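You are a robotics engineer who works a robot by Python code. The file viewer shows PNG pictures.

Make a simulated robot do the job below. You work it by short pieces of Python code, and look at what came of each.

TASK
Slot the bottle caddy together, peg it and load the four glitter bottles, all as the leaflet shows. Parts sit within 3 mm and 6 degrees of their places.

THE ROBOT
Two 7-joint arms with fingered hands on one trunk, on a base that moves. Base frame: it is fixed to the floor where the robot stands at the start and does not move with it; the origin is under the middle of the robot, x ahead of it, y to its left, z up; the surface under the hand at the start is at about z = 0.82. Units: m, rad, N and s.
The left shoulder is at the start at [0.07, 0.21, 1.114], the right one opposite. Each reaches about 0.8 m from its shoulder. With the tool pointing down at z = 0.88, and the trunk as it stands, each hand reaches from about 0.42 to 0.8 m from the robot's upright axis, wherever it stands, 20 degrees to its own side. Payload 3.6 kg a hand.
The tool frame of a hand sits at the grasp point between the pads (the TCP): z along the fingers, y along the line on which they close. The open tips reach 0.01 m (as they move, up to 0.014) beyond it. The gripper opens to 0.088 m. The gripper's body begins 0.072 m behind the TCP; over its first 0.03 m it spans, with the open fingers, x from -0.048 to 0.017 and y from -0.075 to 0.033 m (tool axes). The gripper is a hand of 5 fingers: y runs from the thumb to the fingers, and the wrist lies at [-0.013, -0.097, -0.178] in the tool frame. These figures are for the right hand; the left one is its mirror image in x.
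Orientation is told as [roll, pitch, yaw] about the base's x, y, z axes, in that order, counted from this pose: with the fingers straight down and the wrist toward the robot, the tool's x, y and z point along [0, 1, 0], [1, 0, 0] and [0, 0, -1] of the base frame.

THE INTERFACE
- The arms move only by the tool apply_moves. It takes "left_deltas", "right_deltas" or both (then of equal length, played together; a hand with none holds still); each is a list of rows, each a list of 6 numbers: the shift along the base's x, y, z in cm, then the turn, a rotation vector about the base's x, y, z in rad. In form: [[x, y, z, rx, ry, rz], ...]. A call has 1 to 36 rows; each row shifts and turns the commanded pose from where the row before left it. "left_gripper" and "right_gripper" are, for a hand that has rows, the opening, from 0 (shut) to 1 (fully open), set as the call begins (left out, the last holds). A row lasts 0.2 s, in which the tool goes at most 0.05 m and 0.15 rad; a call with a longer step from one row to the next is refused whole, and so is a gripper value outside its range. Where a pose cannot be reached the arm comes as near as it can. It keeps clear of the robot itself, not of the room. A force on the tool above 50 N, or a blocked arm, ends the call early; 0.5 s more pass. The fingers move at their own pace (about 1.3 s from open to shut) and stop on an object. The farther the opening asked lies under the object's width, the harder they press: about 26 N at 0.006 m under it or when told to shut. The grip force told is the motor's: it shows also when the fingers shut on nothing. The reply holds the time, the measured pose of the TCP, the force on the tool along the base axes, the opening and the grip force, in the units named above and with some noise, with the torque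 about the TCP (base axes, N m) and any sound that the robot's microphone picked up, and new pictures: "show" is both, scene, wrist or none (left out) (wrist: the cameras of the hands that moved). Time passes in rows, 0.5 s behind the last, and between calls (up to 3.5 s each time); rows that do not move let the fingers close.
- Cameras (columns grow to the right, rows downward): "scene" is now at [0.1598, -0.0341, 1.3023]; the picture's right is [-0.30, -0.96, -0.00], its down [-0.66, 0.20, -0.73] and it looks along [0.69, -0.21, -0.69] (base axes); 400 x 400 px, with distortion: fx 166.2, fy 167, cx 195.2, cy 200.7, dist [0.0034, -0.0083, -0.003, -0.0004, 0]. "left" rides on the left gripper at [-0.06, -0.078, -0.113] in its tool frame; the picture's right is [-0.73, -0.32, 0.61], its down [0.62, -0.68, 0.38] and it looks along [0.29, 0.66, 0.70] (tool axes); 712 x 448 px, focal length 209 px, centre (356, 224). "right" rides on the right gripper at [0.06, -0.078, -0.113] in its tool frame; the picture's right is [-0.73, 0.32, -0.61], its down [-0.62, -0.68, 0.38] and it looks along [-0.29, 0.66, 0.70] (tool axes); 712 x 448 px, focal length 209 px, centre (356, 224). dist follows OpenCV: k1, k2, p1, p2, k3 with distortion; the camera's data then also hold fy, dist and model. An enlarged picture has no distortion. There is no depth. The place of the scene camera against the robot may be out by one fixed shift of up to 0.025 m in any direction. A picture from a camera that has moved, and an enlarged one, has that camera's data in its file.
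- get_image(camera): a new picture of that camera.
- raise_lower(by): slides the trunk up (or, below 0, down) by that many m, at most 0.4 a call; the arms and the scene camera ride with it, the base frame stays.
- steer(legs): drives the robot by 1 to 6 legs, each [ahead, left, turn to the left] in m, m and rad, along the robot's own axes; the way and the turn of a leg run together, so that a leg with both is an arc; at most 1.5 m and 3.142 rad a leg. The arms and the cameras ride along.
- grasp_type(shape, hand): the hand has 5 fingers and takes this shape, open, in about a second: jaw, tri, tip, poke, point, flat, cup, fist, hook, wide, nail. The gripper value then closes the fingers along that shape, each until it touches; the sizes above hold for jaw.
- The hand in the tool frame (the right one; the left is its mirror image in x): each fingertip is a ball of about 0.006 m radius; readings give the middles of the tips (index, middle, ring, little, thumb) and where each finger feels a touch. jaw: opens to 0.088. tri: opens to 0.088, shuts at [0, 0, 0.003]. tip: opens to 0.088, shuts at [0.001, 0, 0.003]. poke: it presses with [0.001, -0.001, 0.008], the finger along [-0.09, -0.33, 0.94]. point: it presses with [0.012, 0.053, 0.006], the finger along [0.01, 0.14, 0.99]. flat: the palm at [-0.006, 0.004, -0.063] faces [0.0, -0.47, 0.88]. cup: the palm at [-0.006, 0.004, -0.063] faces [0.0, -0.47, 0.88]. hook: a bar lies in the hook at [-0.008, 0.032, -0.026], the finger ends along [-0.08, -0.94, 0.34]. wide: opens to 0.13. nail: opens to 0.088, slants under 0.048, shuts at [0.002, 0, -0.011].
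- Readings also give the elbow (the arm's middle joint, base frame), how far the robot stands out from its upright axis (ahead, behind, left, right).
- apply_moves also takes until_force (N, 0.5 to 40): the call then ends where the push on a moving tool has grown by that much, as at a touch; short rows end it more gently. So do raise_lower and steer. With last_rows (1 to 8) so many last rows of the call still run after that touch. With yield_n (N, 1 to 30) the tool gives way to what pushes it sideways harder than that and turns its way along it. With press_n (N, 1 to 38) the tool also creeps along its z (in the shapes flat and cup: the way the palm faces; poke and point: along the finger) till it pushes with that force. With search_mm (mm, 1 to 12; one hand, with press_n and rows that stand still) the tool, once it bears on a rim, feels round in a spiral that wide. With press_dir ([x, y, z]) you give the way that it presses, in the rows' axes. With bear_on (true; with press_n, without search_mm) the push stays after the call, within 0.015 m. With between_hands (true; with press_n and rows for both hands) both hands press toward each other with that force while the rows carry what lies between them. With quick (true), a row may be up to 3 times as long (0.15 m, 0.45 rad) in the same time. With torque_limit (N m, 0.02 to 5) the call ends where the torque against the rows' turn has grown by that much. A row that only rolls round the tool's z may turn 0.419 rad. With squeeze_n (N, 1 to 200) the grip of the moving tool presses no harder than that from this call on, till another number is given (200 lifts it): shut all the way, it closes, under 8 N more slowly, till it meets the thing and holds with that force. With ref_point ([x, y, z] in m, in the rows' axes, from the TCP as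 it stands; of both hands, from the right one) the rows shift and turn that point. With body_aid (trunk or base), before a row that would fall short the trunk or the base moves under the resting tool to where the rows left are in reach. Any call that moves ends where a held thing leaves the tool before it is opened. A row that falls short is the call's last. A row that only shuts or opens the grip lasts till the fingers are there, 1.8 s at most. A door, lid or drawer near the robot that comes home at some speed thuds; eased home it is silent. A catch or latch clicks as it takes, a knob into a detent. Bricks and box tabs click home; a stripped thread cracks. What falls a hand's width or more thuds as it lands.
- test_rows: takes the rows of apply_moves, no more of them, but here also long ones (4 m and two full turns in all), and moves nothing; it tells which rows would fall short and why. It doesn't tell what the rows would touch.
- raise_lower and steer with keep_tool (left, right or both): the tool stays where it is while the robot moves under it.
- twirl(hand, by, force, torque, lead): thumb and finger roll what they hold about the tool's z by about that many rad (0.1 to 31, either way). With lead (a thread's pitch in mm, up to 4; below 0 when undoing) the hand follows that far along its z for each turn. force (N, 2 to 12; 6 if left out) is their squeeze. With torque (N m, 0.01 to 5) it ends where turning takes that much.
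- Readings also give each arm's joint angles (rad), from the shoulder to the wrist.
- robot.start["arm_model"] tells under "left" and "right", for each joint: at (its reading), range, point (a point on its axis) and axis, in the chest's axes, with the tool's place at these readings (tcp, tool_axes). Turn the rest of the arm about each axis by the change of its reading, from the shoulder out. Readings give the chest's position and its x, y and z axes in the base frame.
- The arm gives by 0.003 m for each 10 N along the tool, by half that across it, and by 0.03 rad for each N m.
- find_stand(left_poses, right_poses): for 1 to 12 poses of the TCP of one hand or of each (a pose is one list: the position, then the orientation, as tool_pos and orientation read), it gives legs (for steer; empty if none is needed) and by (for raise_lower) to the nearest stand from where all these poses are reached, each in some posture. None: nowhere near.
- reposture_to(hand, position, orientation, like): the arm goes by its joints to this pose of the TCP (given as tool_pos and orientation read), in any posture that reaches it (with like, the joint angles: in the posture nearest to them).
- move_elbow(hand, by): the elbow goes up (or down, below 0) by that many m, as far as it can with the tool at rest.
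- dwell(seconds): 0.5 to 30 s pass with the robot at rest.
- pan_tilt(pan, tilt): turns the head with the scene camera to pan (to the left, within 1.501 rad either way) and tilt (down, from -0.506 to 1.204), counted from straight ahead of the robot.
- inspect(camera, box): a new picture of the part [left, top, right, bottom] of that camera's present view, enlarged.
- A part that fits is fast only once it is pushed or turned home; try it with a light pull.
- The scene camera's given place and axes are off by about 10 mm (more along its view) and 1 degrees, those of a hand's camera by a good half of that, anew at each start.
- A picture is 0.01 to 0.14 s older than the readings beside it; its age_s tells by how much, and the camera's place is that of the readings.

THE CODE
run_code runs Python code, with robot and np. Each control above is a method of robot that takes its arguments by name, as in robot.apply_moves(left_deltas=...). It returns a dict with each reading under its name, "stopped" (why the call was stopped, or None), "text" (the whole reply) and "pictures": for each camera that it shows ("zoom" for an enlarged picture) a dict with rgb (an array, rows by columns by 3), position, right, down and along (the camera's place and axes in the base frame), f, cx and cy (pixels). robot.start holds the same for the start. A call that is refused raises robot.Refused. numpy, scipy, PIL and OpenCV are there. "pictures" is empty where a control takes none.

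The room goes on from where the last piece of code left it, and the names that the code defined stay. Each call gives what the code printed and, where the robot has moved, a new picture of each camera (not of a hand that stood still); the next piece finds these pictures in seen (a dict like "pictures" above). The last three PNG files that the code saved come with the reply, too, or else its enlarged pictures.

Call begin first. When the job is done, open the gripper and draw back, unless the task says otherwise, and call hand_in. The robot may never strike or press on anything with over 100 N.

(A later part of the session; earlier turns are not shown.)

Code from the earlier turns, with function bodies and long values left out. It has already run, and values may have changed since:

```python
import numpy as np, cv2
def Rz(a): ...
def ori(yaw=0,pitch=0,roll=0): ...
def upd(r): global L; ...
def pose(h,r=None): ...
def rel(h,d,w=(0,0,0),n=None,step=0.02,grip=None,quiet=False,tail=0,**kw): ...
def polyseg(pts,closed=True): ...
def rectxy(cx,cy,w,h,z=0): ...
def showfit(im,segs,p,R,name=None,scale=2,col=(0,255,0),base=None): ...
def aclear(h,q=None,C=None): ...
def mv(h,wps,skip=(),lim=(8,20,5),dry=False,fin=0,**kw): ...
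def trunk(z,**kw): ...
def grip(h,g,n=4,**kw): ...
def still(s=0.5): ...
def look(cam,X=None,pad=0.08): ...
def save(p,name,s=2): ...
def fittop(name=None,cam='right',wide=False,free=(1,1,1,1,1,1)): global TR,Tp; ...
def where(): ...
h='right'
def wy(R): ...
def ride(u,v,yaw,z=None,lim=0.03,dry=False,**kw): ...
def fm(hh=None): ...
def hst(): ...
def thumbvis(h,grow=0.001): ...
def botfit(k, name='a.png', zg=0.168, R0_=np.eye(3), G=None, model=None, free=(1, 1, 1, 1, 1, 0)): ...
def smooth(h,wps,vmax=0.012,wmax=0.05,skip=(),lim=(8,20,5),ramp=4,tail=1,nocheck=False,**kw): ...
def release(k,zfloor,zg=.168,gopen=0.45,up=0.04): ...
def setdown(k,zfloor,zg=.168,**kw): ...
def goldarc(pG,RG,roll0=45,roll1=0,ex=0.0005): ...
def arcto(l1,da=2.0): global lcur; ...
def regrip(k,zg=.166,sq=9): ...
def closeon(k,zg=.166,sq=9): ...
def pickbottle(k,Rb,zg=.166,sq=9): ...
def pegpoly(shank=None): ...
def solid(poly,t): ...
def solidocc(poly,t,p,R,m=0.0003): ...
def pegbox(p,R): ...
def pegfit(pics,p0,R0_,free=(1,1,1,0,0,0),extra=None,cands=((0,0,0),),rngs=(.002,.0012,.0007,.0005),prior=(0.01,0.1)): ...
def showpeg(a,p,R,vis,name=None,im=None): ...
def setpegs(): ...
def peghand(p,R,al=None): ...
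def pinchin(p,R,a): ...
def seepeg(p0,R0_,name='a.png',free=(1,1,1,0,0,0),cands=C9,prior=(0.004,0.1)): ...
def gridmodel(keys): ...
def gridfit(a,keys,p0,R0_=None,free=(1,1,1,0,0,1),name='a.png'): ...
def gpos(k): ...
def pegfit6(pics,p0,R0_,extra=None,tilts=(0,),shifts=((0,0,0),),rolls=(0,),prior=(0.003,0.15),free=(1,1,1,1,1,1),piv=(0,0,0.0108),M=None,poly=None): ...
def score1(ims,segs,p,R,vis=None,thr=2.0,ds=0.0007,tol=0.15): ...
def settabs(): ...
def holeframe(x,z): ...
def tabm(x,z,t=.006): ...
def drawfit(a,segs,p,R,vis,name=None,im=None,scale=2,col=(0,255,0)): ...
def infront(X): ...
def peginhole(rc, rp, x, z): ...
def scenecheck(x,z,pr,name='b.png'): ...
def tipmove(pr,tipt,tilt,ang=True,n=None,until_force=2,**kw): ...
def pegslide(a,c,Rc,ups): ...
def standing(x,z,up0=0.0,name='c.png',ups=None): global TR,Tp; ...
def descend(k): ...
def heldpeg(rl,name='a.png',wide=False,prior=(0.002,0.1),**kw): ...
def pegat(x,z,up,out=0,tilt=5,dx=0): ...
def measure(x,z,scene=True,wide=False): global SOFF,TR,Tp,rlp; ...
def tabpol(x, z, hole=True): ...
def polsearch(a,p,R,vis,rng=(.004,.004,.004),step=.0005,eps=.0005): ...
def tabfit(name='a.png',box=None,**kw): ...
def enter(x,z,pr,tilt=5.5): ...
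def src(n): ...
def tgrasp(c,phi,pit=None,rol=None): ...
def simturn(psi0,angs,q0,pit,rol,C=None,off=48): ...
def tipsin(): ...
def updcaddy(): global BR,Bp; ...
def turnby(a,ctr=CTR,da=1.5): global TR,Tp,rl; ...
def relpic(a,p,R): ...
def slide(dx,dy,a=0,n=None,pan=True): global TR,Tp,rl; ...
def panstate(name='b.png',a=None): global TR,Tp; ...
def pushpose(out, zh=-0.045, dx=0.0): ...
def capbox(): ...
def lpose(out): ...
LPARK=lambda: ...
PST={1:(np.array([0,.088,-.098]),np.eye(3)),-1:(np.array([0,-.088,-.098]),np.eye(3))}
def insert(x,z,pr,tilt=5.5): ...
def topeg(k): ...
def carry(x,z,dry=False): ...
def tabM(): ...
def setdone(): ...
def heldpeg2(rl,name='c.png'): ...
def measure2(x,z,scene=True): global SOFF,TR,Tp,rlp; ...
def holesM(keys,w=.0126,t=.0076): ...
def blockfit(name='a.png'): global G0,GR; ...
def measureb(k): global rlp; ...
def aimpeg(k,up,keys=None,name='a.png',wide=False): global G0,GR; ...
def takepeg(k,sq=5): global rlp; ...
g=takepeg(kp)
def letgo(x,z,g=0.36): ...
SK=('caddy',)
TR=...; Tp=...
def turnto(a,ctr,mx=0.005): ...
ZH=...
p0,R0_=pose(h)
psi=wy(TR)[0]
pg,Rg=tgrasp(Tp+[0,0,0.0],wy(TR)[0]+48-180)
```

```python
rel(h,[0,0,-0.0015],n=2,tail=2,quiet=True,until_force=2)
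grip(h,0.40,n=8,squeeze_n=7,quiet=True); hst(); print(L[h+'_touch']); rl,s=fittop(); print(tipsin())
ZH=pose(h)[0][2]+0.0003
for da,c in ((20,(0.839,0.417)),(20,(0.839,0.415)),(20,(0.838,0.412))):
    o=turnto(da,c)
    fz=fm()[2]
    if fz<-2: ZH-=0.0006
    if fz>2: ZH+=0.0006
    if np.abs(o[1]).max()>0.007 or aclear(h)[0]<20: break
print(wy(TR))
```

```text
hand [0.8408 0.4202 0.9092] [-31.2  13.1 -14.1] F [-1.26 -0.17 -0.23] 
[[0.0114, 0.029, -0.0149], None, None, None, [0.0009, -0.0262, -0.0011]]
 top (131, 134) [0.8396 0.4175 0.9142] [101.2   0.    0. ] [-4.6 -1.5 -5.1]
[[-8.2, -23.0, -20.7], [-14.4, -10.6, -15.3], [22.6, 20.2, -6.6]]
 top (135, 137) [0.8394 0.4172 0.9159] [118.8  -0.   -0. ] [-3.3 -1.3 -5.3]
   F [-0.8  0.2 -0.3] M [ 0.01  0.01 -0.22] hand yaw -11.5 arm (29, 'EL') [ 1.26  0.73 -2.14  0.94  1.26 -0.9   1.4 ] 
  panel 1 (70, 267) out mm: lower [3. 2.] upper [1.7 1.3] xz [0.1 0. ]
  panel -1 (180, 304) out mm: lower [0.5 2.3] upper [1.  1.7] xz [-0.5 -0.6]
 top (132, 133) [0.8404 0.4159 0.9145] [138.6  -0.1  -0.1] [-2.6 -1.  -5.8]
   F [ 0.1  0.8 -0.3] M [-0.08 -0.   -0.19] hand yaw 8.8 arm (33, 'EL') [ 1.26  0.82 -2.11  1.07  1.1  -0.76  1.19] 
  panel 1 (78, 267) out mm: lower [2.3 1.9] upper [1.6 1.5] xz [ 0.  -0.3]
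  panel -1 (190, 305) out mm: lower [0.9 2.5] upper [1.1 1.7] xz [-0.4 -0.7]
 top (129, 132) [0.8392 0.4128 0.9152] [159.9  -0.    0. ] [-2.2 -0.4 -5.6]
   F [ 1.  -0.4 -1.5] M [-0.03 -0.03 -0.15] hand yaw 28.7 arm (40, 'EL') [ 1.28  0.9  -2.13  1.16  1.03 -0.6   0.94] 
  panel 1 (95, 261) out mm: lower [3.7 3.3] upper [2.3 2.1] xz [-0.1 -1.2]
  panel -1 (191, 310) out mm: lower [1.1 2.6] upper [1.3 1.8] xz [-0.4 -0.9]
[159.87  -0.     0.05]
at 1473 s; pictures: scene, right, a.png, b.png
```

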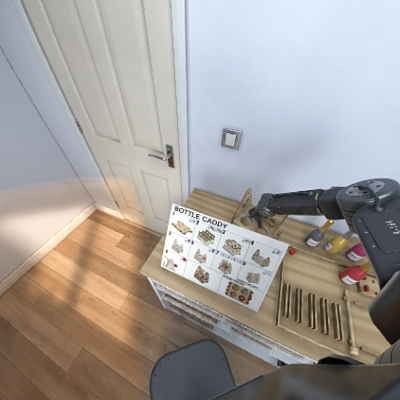

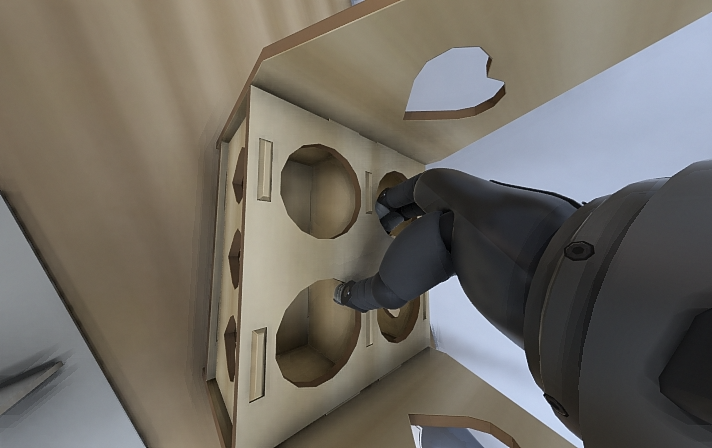

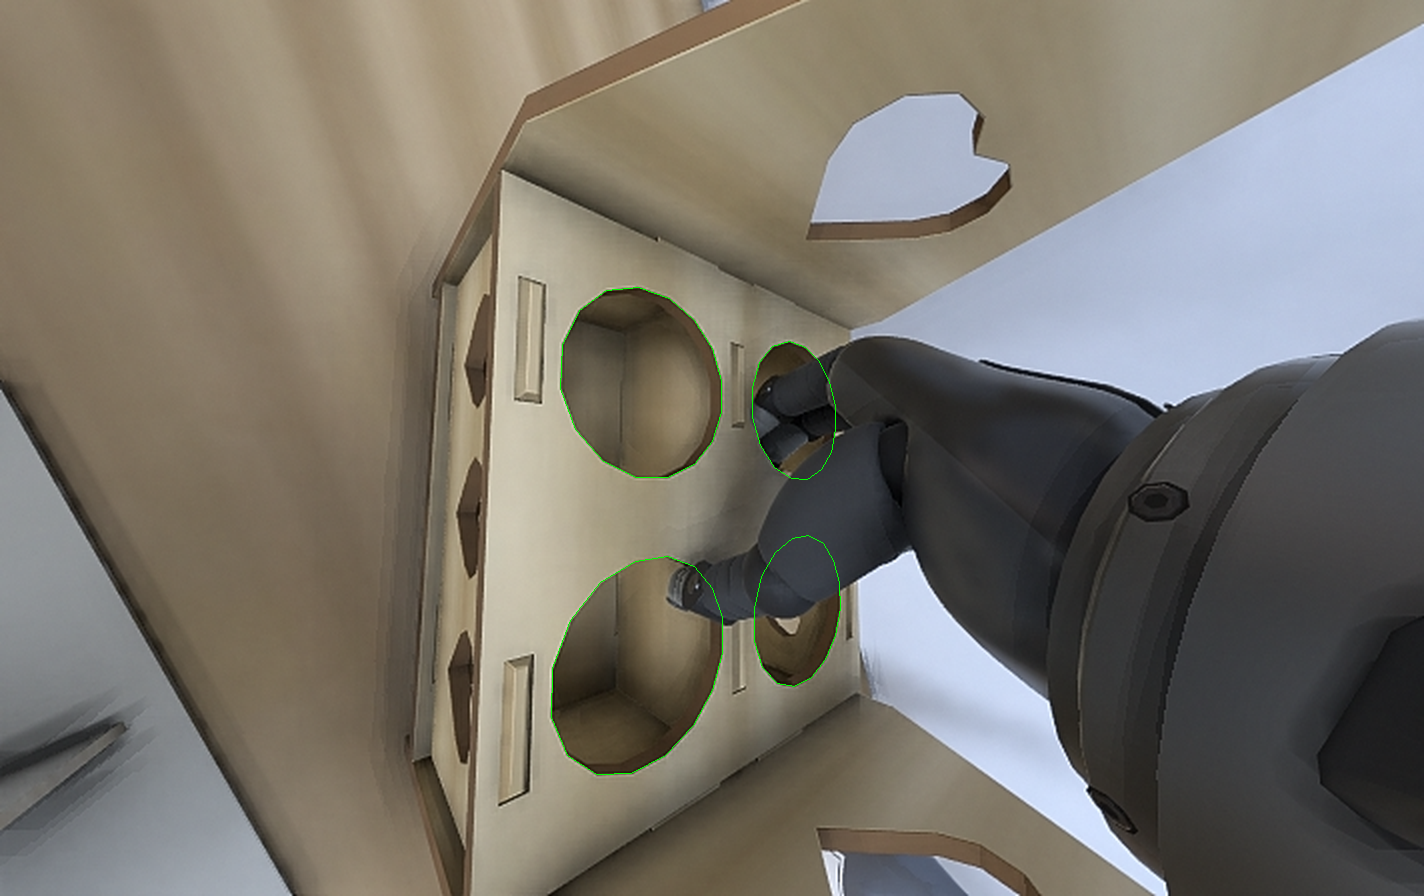

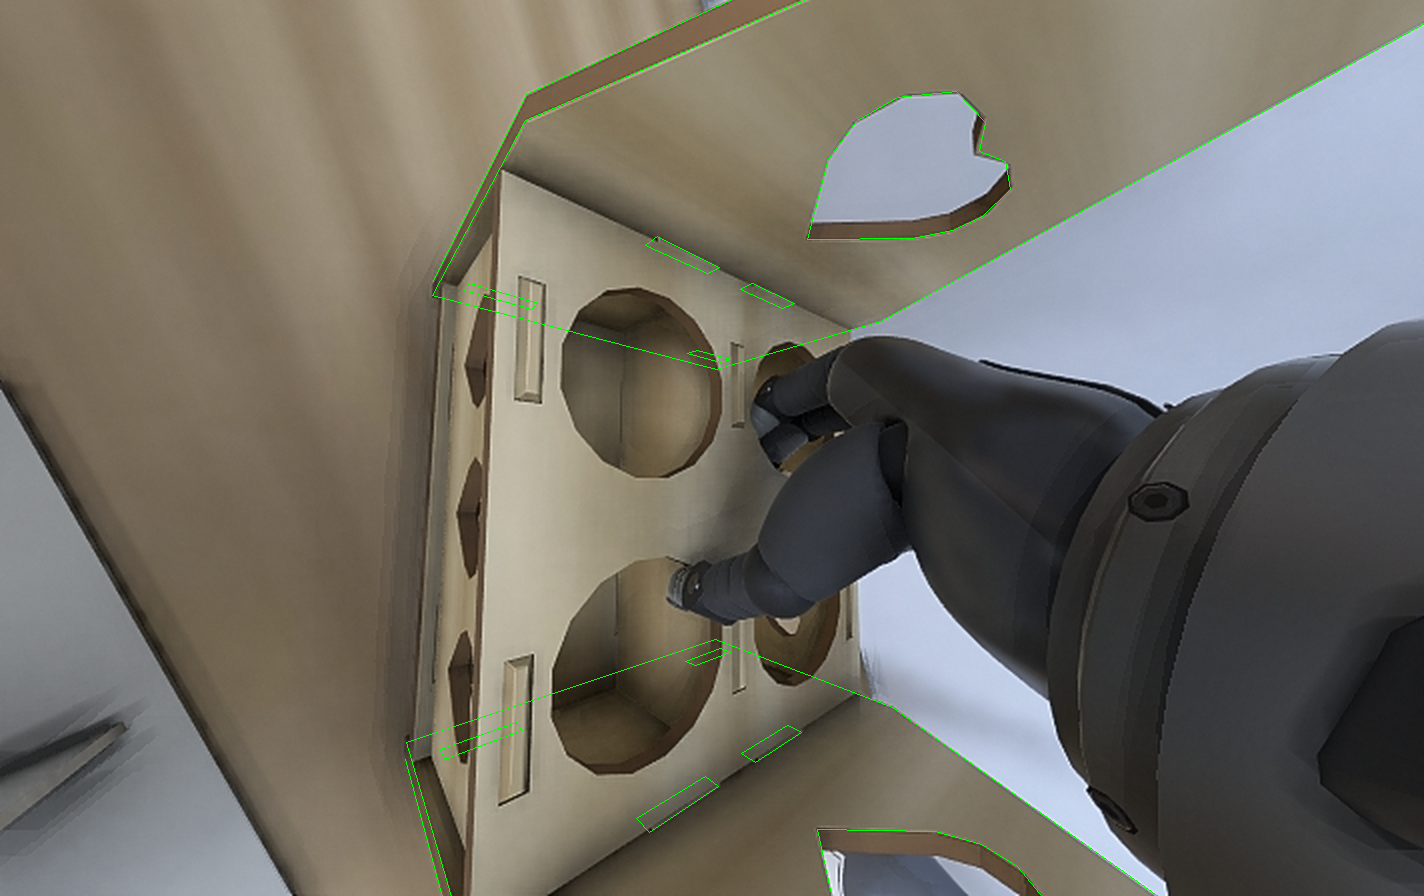

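```python
o=turnto(181.6-wy(TR)[0],(0.833,0.411),mx=0.007)
print(Tp,wy(TR))
if fm()[2]<-1: rel(h,[0,0,-0.001],n=2,tail=2,quiet=True); hst()
grip(h,0.72,n=5,quiet=True); rl,s=fittop(); updcaddy()
p0,R0_=pose(h); mv(h,[(p0+[0,0,0.05],None),(p0+[0,0,0.19],None)],step=0.015,skip=SK,until_force=3); still(0.5)
TR=TR@Rz(180); PST={s:(Rz(180)@PST[-s][0],Rz(180)@PST[-s][1]@Rz(180)) for s in(1,-1)}; DONE=[(.058,-.076),(-.058,-.076)]
o=panstate(); updcaddy(); settabs(); setdone(); print(Tp,wy(TR))
```

```text
top (133, 134) [0.832  0.4106 0.9151] [-178.7    0.1   -0.1] [-0.8 -0.4 -5.7]
   F [-0.4  0.8 -2.3] M [-0.05  0.04 -0.13] hand yaw 50.6 arm (41, 'EL') [ 1.3   0.96 -2.18  1.21  1.1  -0.39  0.53] 
  panel 1 (82, 266) out mm: lower [3.  1.9] upper [1.9 1.5] xz [ 0.1 -0.9]
  panel -1 (181, 310) out mm: lower [1.4 2.6] upper [1.4 1.9] xz [-0.5 -0.8]
[0.832  0.4106 0.9151] [-178.72    0.06   -0.08]
  hand [0.8316 0.4102 0.9085] [ 50.5  13.3 -14. ] F [ 0.19  0.22 -0.1 ] 
 top (116, 118) [0.8316 0.4116 0.914 ] [-179.    -0.1   -0.1] [-1.5 -0.2 -5.2]
check {'hand': (32, 'ER', 21), 'arm': (44, 'EL'), 'held': (999,), 'margin': 0.38, 'err': 0.0002, 'q': array([ 1.77,  1.26, -2.12,  1.63,  1.25, -0.86,  0.28])} 
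t=1488.2 stop=None baseT=(0.143,0.401,42.5) chest_z=1.3885
 right: p=[0.8315 0.4115 1.1   ] ypr=[ 50.8  13.2 -14.1] F=[ 0.3 -0.2  0.4] M=[-0.    0.01  0.01] gap=0.065 gf=0.1 el=[0.618 0.159 1.396] q=[ 1.71  1.26 -2.05  1.63  1.23 -0.87  0.28]
  | stops so far: 1
  arm clear (192, 'EL')
  panel 1 (191, 303) out mm: lower [-0.1  0.3] upper [-0.3 -0.1] xz [-2.4  3.9]
  panel -1 (136, 259) out mm: lower [-0.3  1.2] upper [-0.   0.5] xz [-2.   3.1]
[0.831  0.4113 0.9154] [ 1.04 -0.01 -0.01]
at 1489 s; pictures: scene, right, a.png, b.png
```

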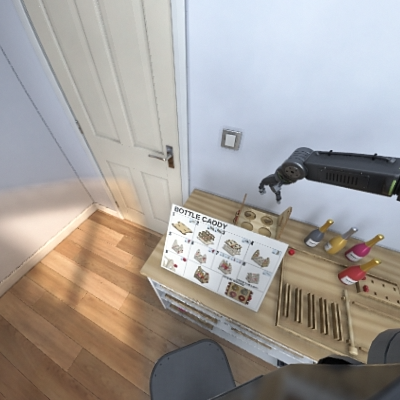

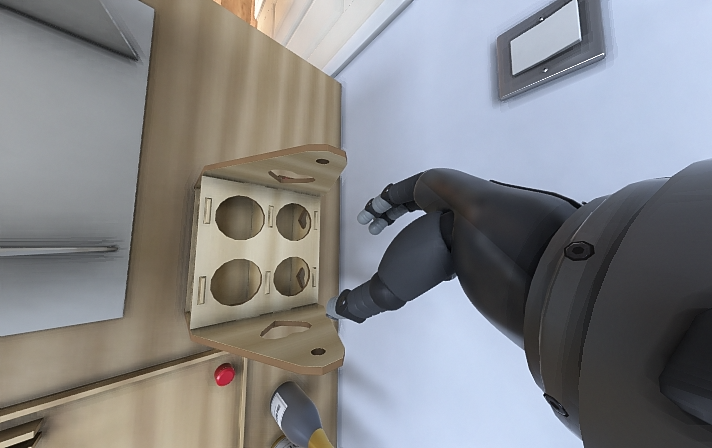

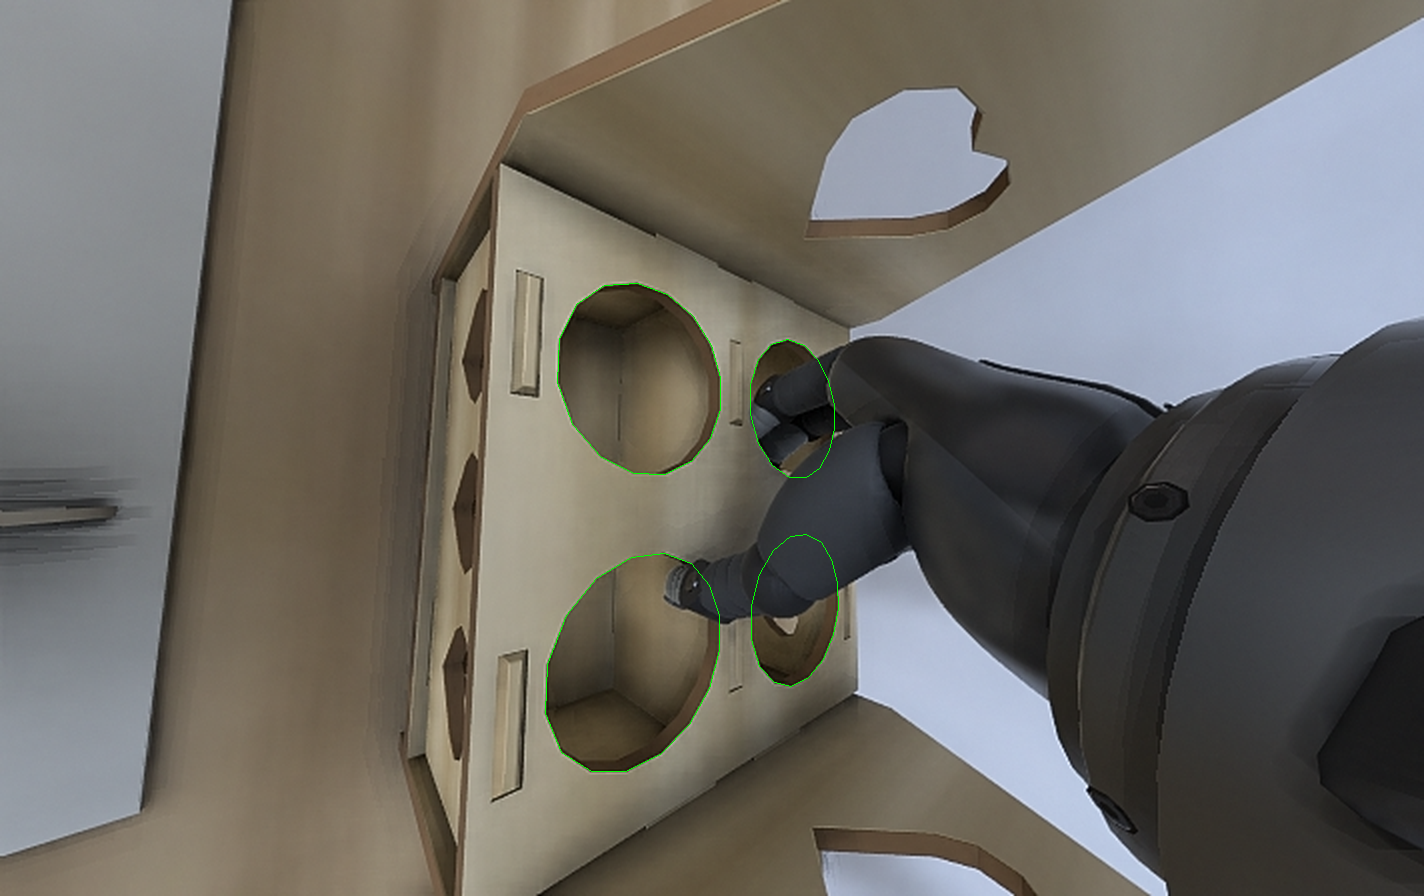

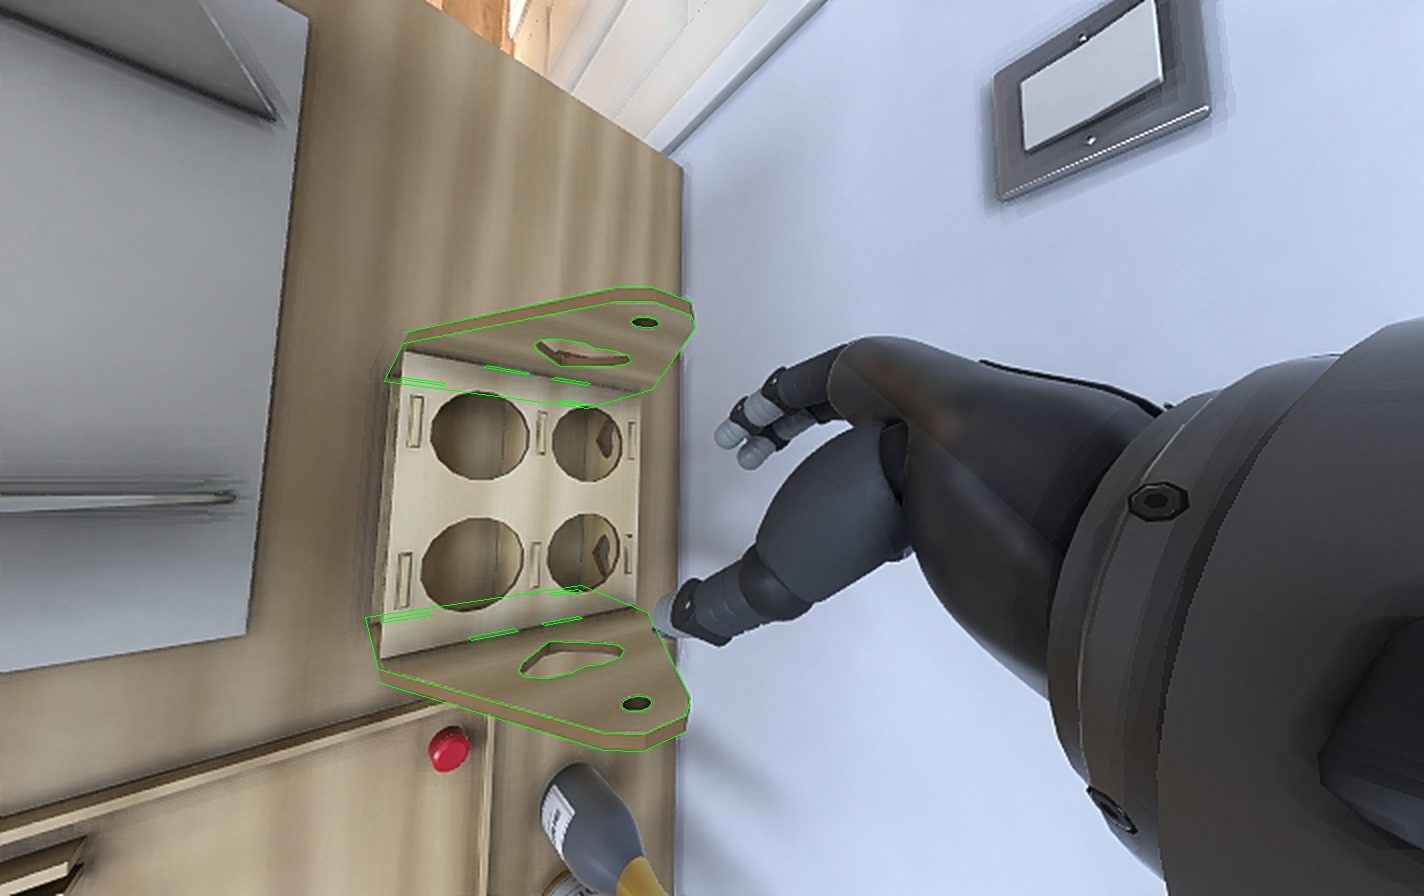

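```python
mv(h,[(np.array([0.80,0.36,1.17]),ori(50,10,-5)),(np.array([0.68,0.30,1.27]),ori(55,0,0))])
upd(robot.grasp_type(shape='tip',hand=h)); grip(h,0.7,n=2,quiet=True)
ride(0.14,0.25,0,1.38); ride(0.167,0.253,0,1.38); print(where())
Rp=TR@ori(0,0,42)
mv(h,[(np.array([0.60,-0.05,1.30]),ori(5,0,25)),(np.array([0.67,0.12,1.33]),Rp)])
ride(*where(),1.08)
pp,_=pushpose(0.035,0.03,-0.005); mv(h,[(pp+[-0.03,-0.04,0.05],Rp),(pp,Rp)],step=0.02,grip=0.4); still(0.5)
a=look(h); save(a,'b.png',2)
```

```text
check {'hand': (54, 'EL', 22), 'arm': (196, 'ER'), 'held': (999,), 'margin': 0.09, 'err': 0.0002, 'q': array([ 2.04,  2.05, -1.65,  2.25,  1.62, -1.32, -0.  ])} 
t=1491.5 stop=None baseT=(0.143,0.401,42.5) chest_z=1.3856
 right: p=[0.6803 0.2985 1.2679] ypr=[54.9 -0.2  0.2] F=[ 0.3 -0.3  0. ] M=[ 0.    0.   -0.02] gap=0.065 gf=0.0 el=[0.448 0.006 1.35 ] q=[ 1.89  2.05 -1.55  2.25  1.66 -1.24 -0.01]
  | stops so far: 1
  arm clear (336, 'leaf')
ride ((0.12, 'leaf'), ('z', 't', 'r'))
t=1498.3 stop=None baseT=(0.142,0.248,-0.1) chest_z=1.3866
 right: p=[ 0.4704 -0.1856  1.2705] ypr=[12.7 -0.2  0.2] F=[-0.3 -0.1 -0.2] M=[0.04 0.02 0.02] gap=0.0619 gf=0.1 el=[ 0.1   -0.249  1.348] q=[ 1.89  2.05 -1.55  2.25  1.66 -1.25 -0.01]
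  | stops so far: 1
ride ((0.12, 'wall'), ('z', 't', 'r'))
t=1500.1 stop=None baseT=(0.166,0.257,-0.1) chest_z=1.3863
 right: p=[ 0.4949 -0.1796  1.2703] ypr=[12.7 -0.3  0.2] F=[-0.1  0.4  0.2] M=[ 0.02  0.02 -0.01] gap=0.0619 gf=0.1 el=[ 0.128 -0.244  1.348] q=[ 1.89  2.05 -1.55  2.25  1.66 -1.25 -0.01]
  | stops so far: 1
(np.float64(0.16619286961977078), np.float64(0.2568937914538728), np.float64(-0.11459155902616475))
check {'hand': (308, 'wall', 21), 'arm': (418, 'wall'), 'held': (999,), 'margin': 0.17, 'err': 0.0002, 'q': array([ 1.83,  1.16, -1.64,  2.1 ,  1.51, -0.75,  1.27])} 
t=1504.1 stop=None baseT=(0.166,0.257,-0.1) chest_z=1.3893
 right: p=[0.6713 0.1198 1.3279] ypr=[ 1.   0.3 41.8] F=[-0.7  0.3  0.5] M=[0.03 0.07 0.01] gap=0.0619 gf=0.1 el=[ 0.387 -0.227  1.414] q=[ 1.74  1.17 -1.55  2.1   1.49 -0.78  1.27]
  | stops so far: 1
  arm clear (416, 'wall')
ride ((0.08396336219592543, 'red'), ('z', 't', 'r'))
t=1508.6 stop=None baseT=(0.166,0.257,-0.1) chest_z=1.0766
 right: p=[0.6707 0.1198 1.0198] ypr=[ 1.   0.3 41.8] F=[-0.3  0.6 -0.5] M=[ 0.01 -0.02  0.  ] gap=0.0619 gf=0.1 el=[ 0.383 -0.229  1.103] q=[ 1.77  1.16 -1.57  2.1   1.5  -0.78  1.27]
  | stops so far: 1
check {'hand': (33, 'tab2R', 39), 'arm': (99, 'red'), 'held': (999,), 'margin': 0.44, 'err': 0.0002, 'q': array([ 1.6 ,  0.45, -1.63,  1.34,  1.4 , -0.61,  1.24])} 
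t=1511.8 stop=None baseT=(0.166,0.257,-0.1) chest_z=1.0768
 right: p=[0.829  0.2734 0.9481] ypr=[ 0.8 -0.1 42.1] F=[-0.3 -1.3  1. ] M=[ 0.01  0.03 -0.05] gap=0.0341 gf=0.0 el=[ 0.525 -0.066  1.08 ] q=[ 1.58  0.45 -1.6   1.35  1.37 -0.62  1.25]
  | stops so far: 1
  arm clear (99, 'red')
at 1512 s; pictures: scene, right, left, b.png
```

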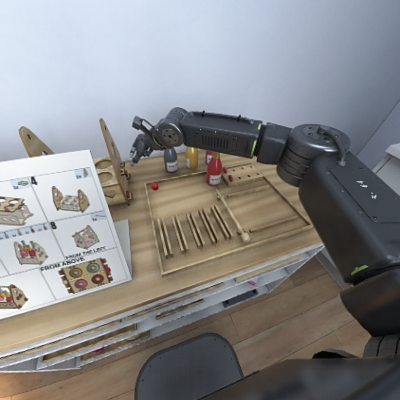

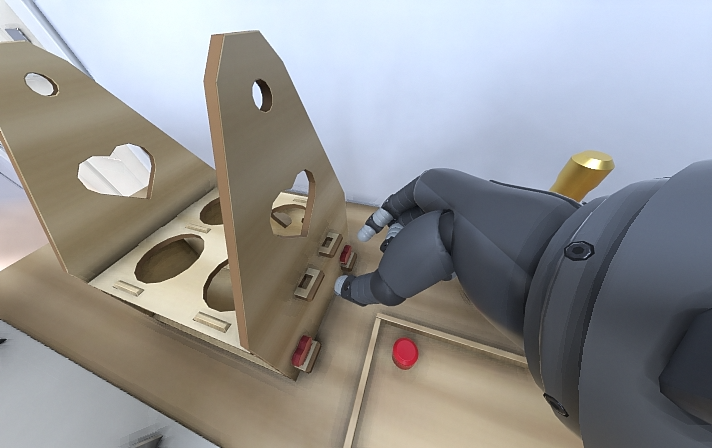

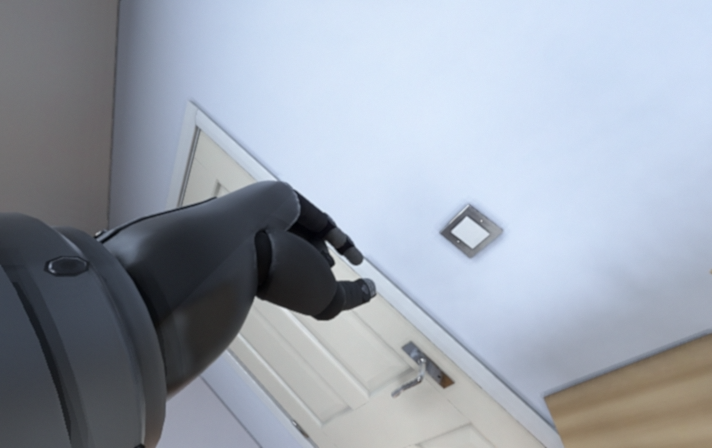

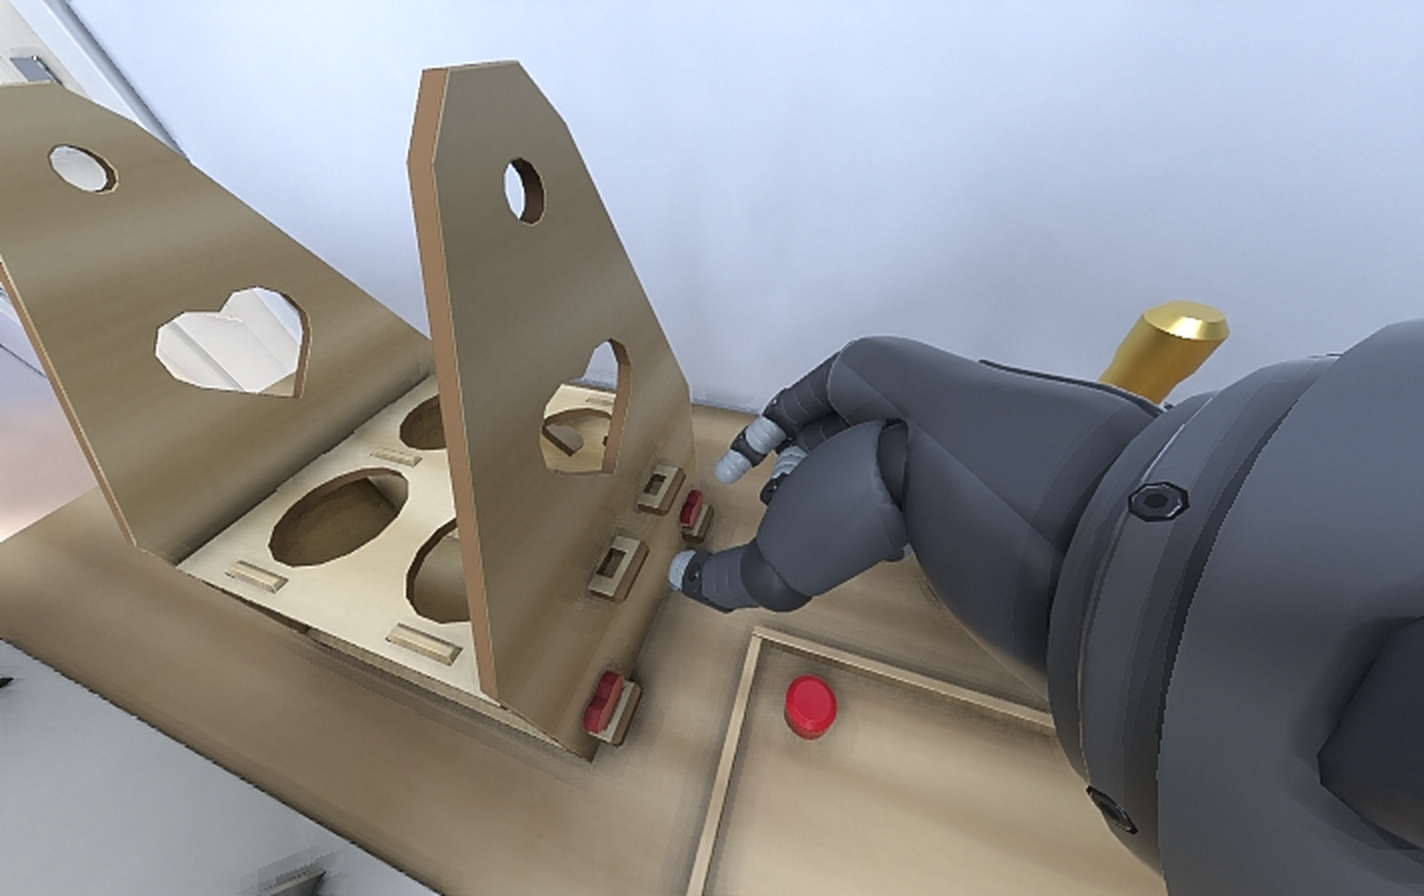

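```python
best=None; T0=Tp.copy()
for d in [(0,0,0),(0,.003,0),(0,.006,0),(.002,.003,0),(-.002,.003,0)]:
    Tp=T0+d; rc,s,a,(p,R)=tabfit(None)
    if best is None or s[0]>best[0][0]: best=(s,p,R)
Tp,TR=best[1],Rz(wy(best[2])[0]); rc,s,a,(p,R)=tabfit('a.png'); Tp,TR=p,Rz(wy(R)[0]); updcaddy(); settabs(); setdone()
a=look(h,np.array([Tp+TR@[x_,y_,z_] for x_ in(-.04,.04) for y_ in(-.11,-.088) for z_ in(-.008,.005)]),pad=0.0)
showfit(a,sum([polyseg(rectxy(x_,-.0953,.0126,.0076,0)) for x_ in(-.022,.022)],[]),Tp,TR,'c.png')
SOFF=scenecheck(-.022,0,None)
```

```text
tabs (179, 194) 0.39 [0.8318 0.414  0.9154] [ 1.   0.1 -0.2]
  tabs (180, 200) 0.39 [0.8318 0.414  0.9153] [ 1.   0.1 -0.2]
  tabs (180, 203) 0.38 [0.8318 0.414  0.9152] [ 1.   0.1 -0.2]
  tabs (185, 205) 0.39 [0.8318 0.414  0.9153] [ 1.   0.1 -0.2]
  tabs (179, 199) 0.39 [0.8318 0.4141 0.9152] [ 1.   0.1 -0.2]
  tabs (180, 199) 0.39 [0.8318 0.414  0.9153] [ 1.   0.1 -0.2]
  scene (135, 170) [ 0.  -0.5 -0.7]
at 1512 s; pictures: a.png, c.png, b.png
```

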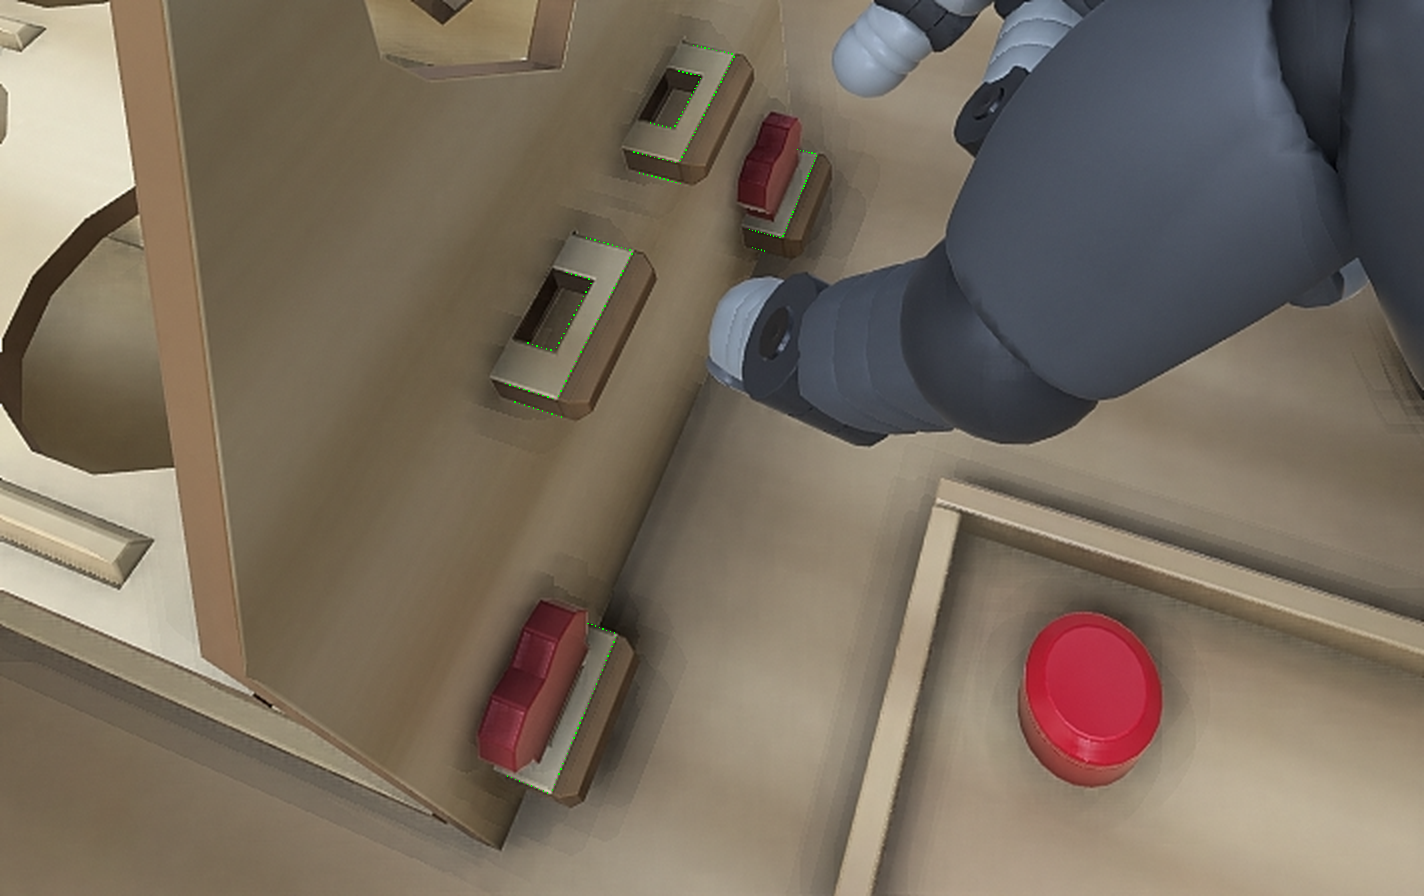

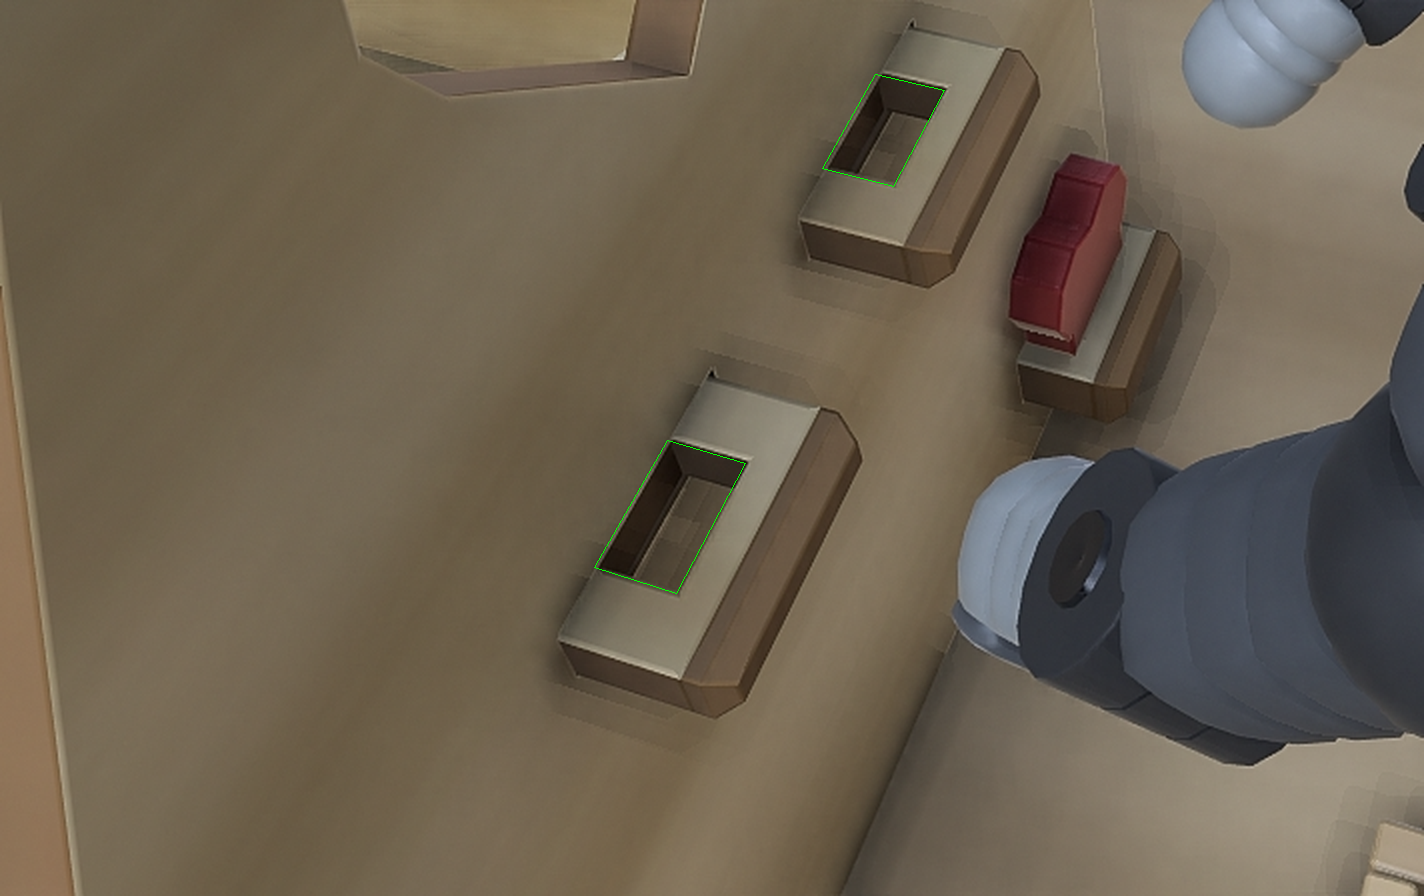

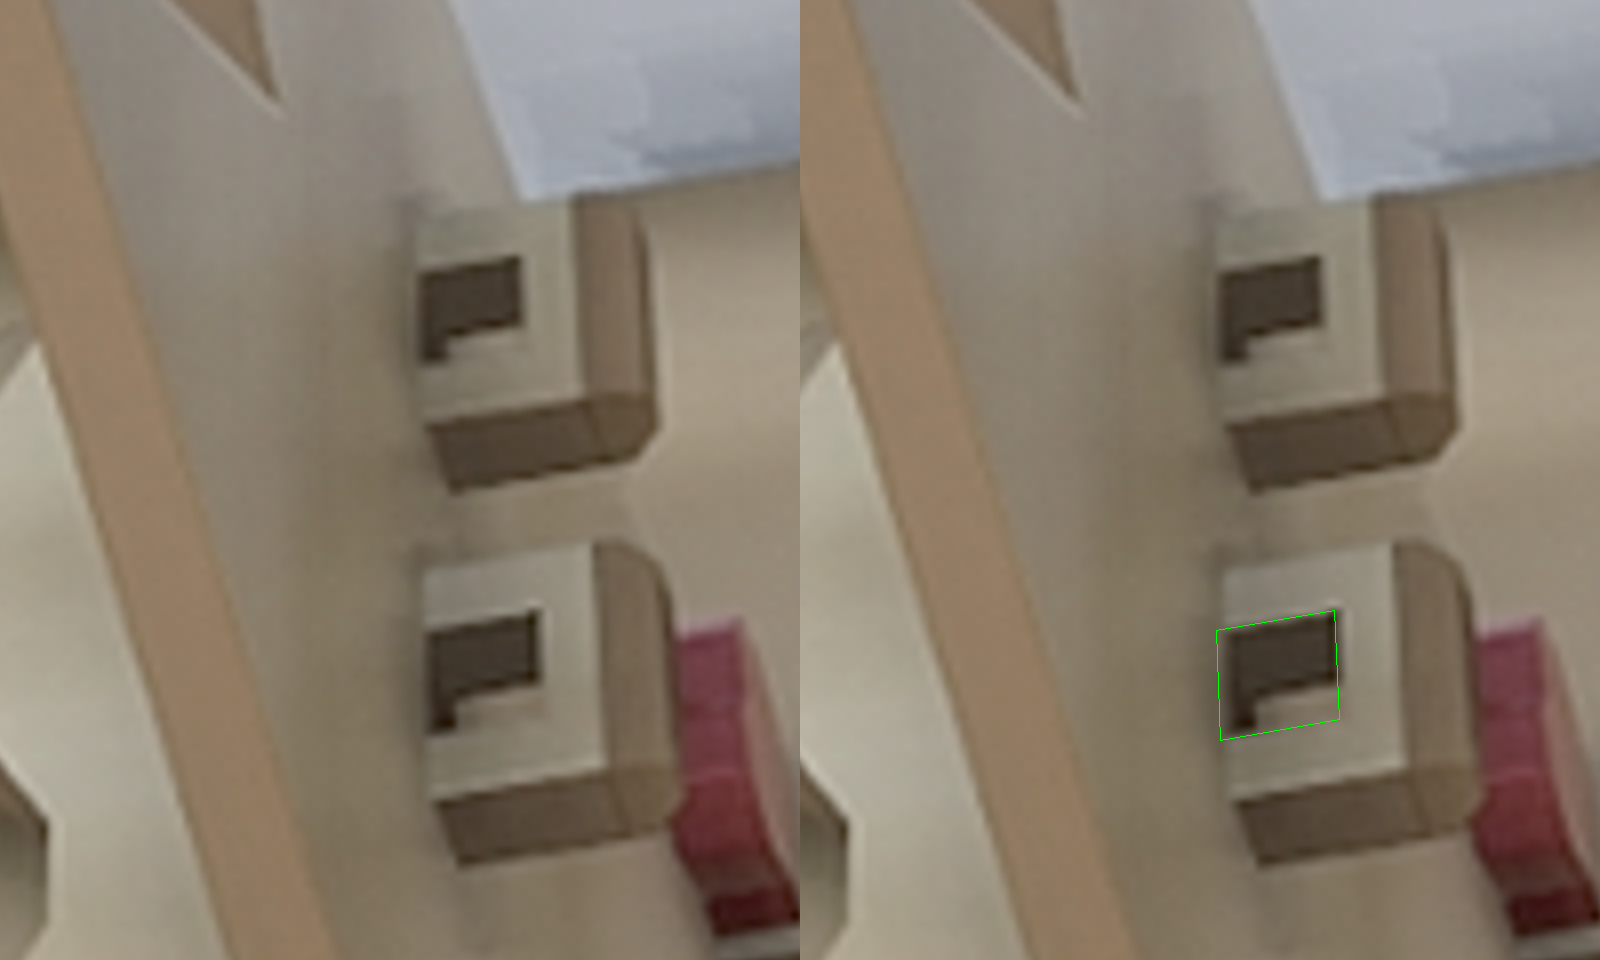

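```python
kp=(0,3); topeg(kp); descend(kp)
```

```text
check {'hand': (12, 'peg03', 39), 'arm': (103, 'red'), 'held': (999,), 'margin': 0.4, 'err': 0.0002, 'q': array([ 1.5 ,  1.24, -1.68,  1.58,  1.97, -0.53,  0.31])} 
t=1517.6 stop=None baseT=(0.166,0.257,-0.1) chest_z=1.0827
 right: p=[ 0.7569 -0.0578  0.8855] ypr=[-1.3 -3.7 35.9] F=[ 0.5  0.  -0.5] M=[0.01 0.   0.  ] gap=0.0326 gf=0.1 el=[ 0.369 -0.237  1.065] q=[ 1.42  1.23 -1.59  1.56  1.95 -0.55  0.29]
  | stops so far: 1
  arm clear (141, 'tray')
 grid (83, 104) [ 0.7567 -0.1698  0.8421] 1.15 d [ -1.    1.5 -16.2] w [ 0.04 -0.17 -0.27] pinch in peg [ 0.9 -2.8 37.4]
 grid (104, 118) [ 0.758  -0.1691  0.8424] 1.31 d [ -0.5  -0.4 -12.3] w [0.23 0.34 0.38] pinch in peg [ 0.6 -0.9 21.4]
 grid (150, 173) [ 0.7578 -0.169   0.8435] 1.29 d [ 0.3 -0.5  0.2] w [ 0.07 -0.17 -0.17] pinch in peg [-0.3 -0.8  9. ]
 grid (150, 174) [ 0.7578 -0.169   0.8435] 1.3 d [ 0.4 -0.5  0.2] w [ 0.07 -0.18 -0.15] pinch in peg [-0.4 -0.8  9. ]
 grid (157, 174) [ 0.7577 -0.1695  0.8425] 1.14 d [ 0.8  0.3 -0.1] w [-0.03 -0.2  -0.23] pinch in peg [-0.8 -1.6  9.3]
at 1522 s; pictures: scene, right, a.png
```

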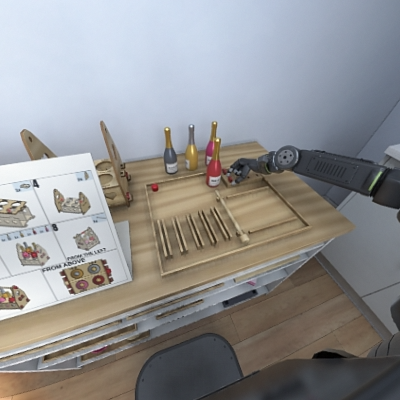

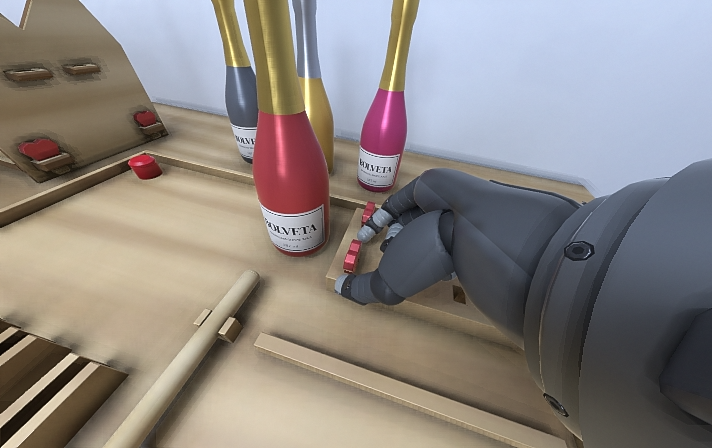

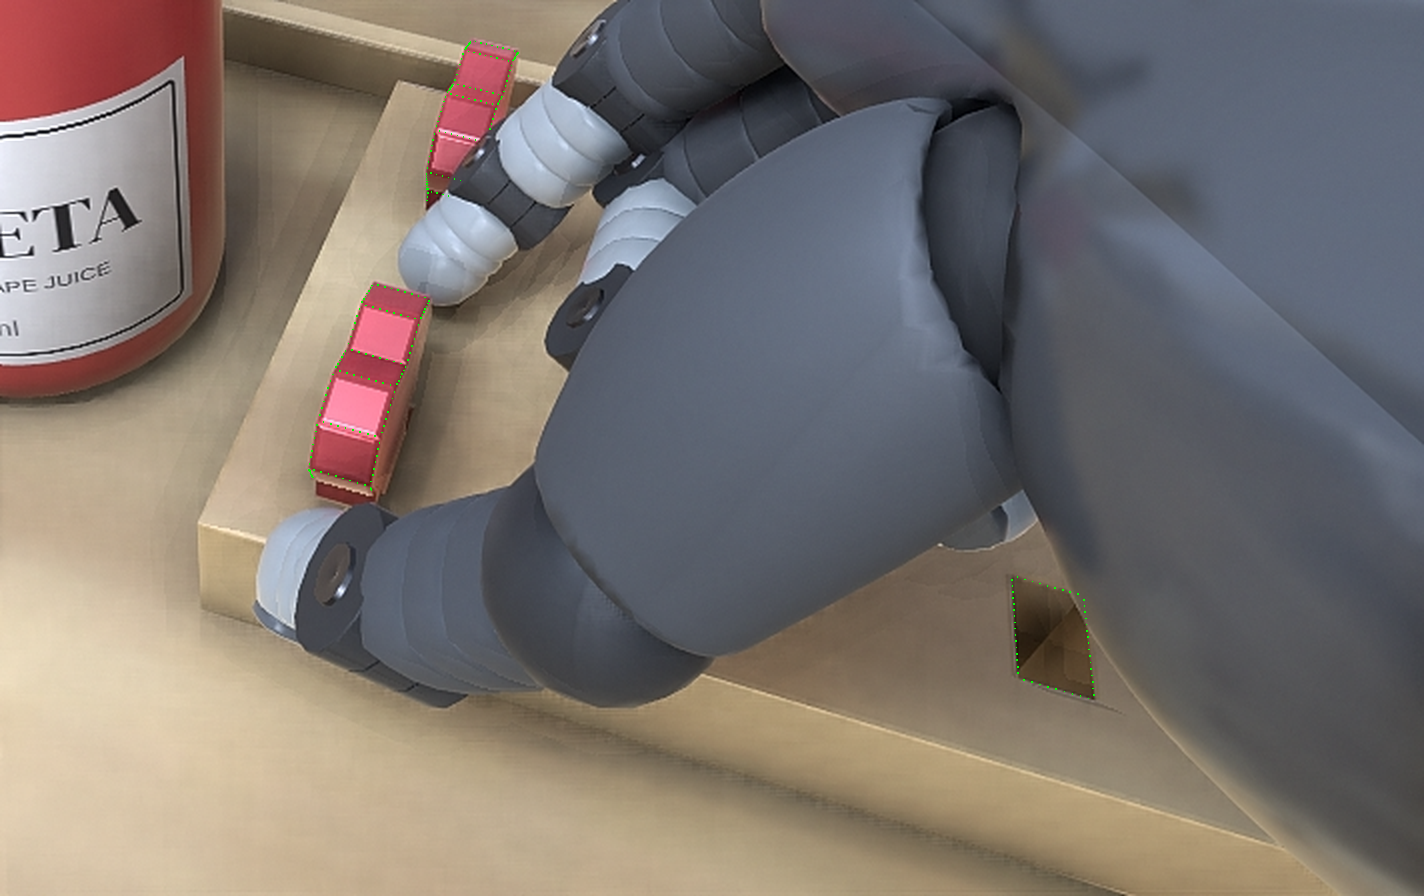

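```python
x,z=0.022,0
g=takepeg(kp); print(g)
if 0.0008<g[2]<0.005 and abs(g[1])<0.0024:
    carry(x,z); pr,tip=measure(x,z,scene=False)
```

```text
held (59, 144) [ 0.7515 -0.0456  0.8867] [ 9.7 -2.1 16.1] pinch [ 0.9 -5.3  1.8] turned [16.5  3.1  8.2] gap 0.0108 [[1.2, 8.2, 2.7], [0.9, -11.9, 2.5]]
Traceback (most recent call last):
  File "code293", line 2, in <module>
    g=takepeg(kp); print(g)
  File "code275", line 6, in takepeg
    PEGS.pop(k); setpegs(); rlp,s,a=heldpeg(rlp,'c.png'); sethold(h,rlp,PPTS,0.0035); assert s[0]>0.65*s[1]
                                                                                             ^^^^^^^^^^^^^^
AssertionError
at 1528 s; pictures: scene, right, c.png
```

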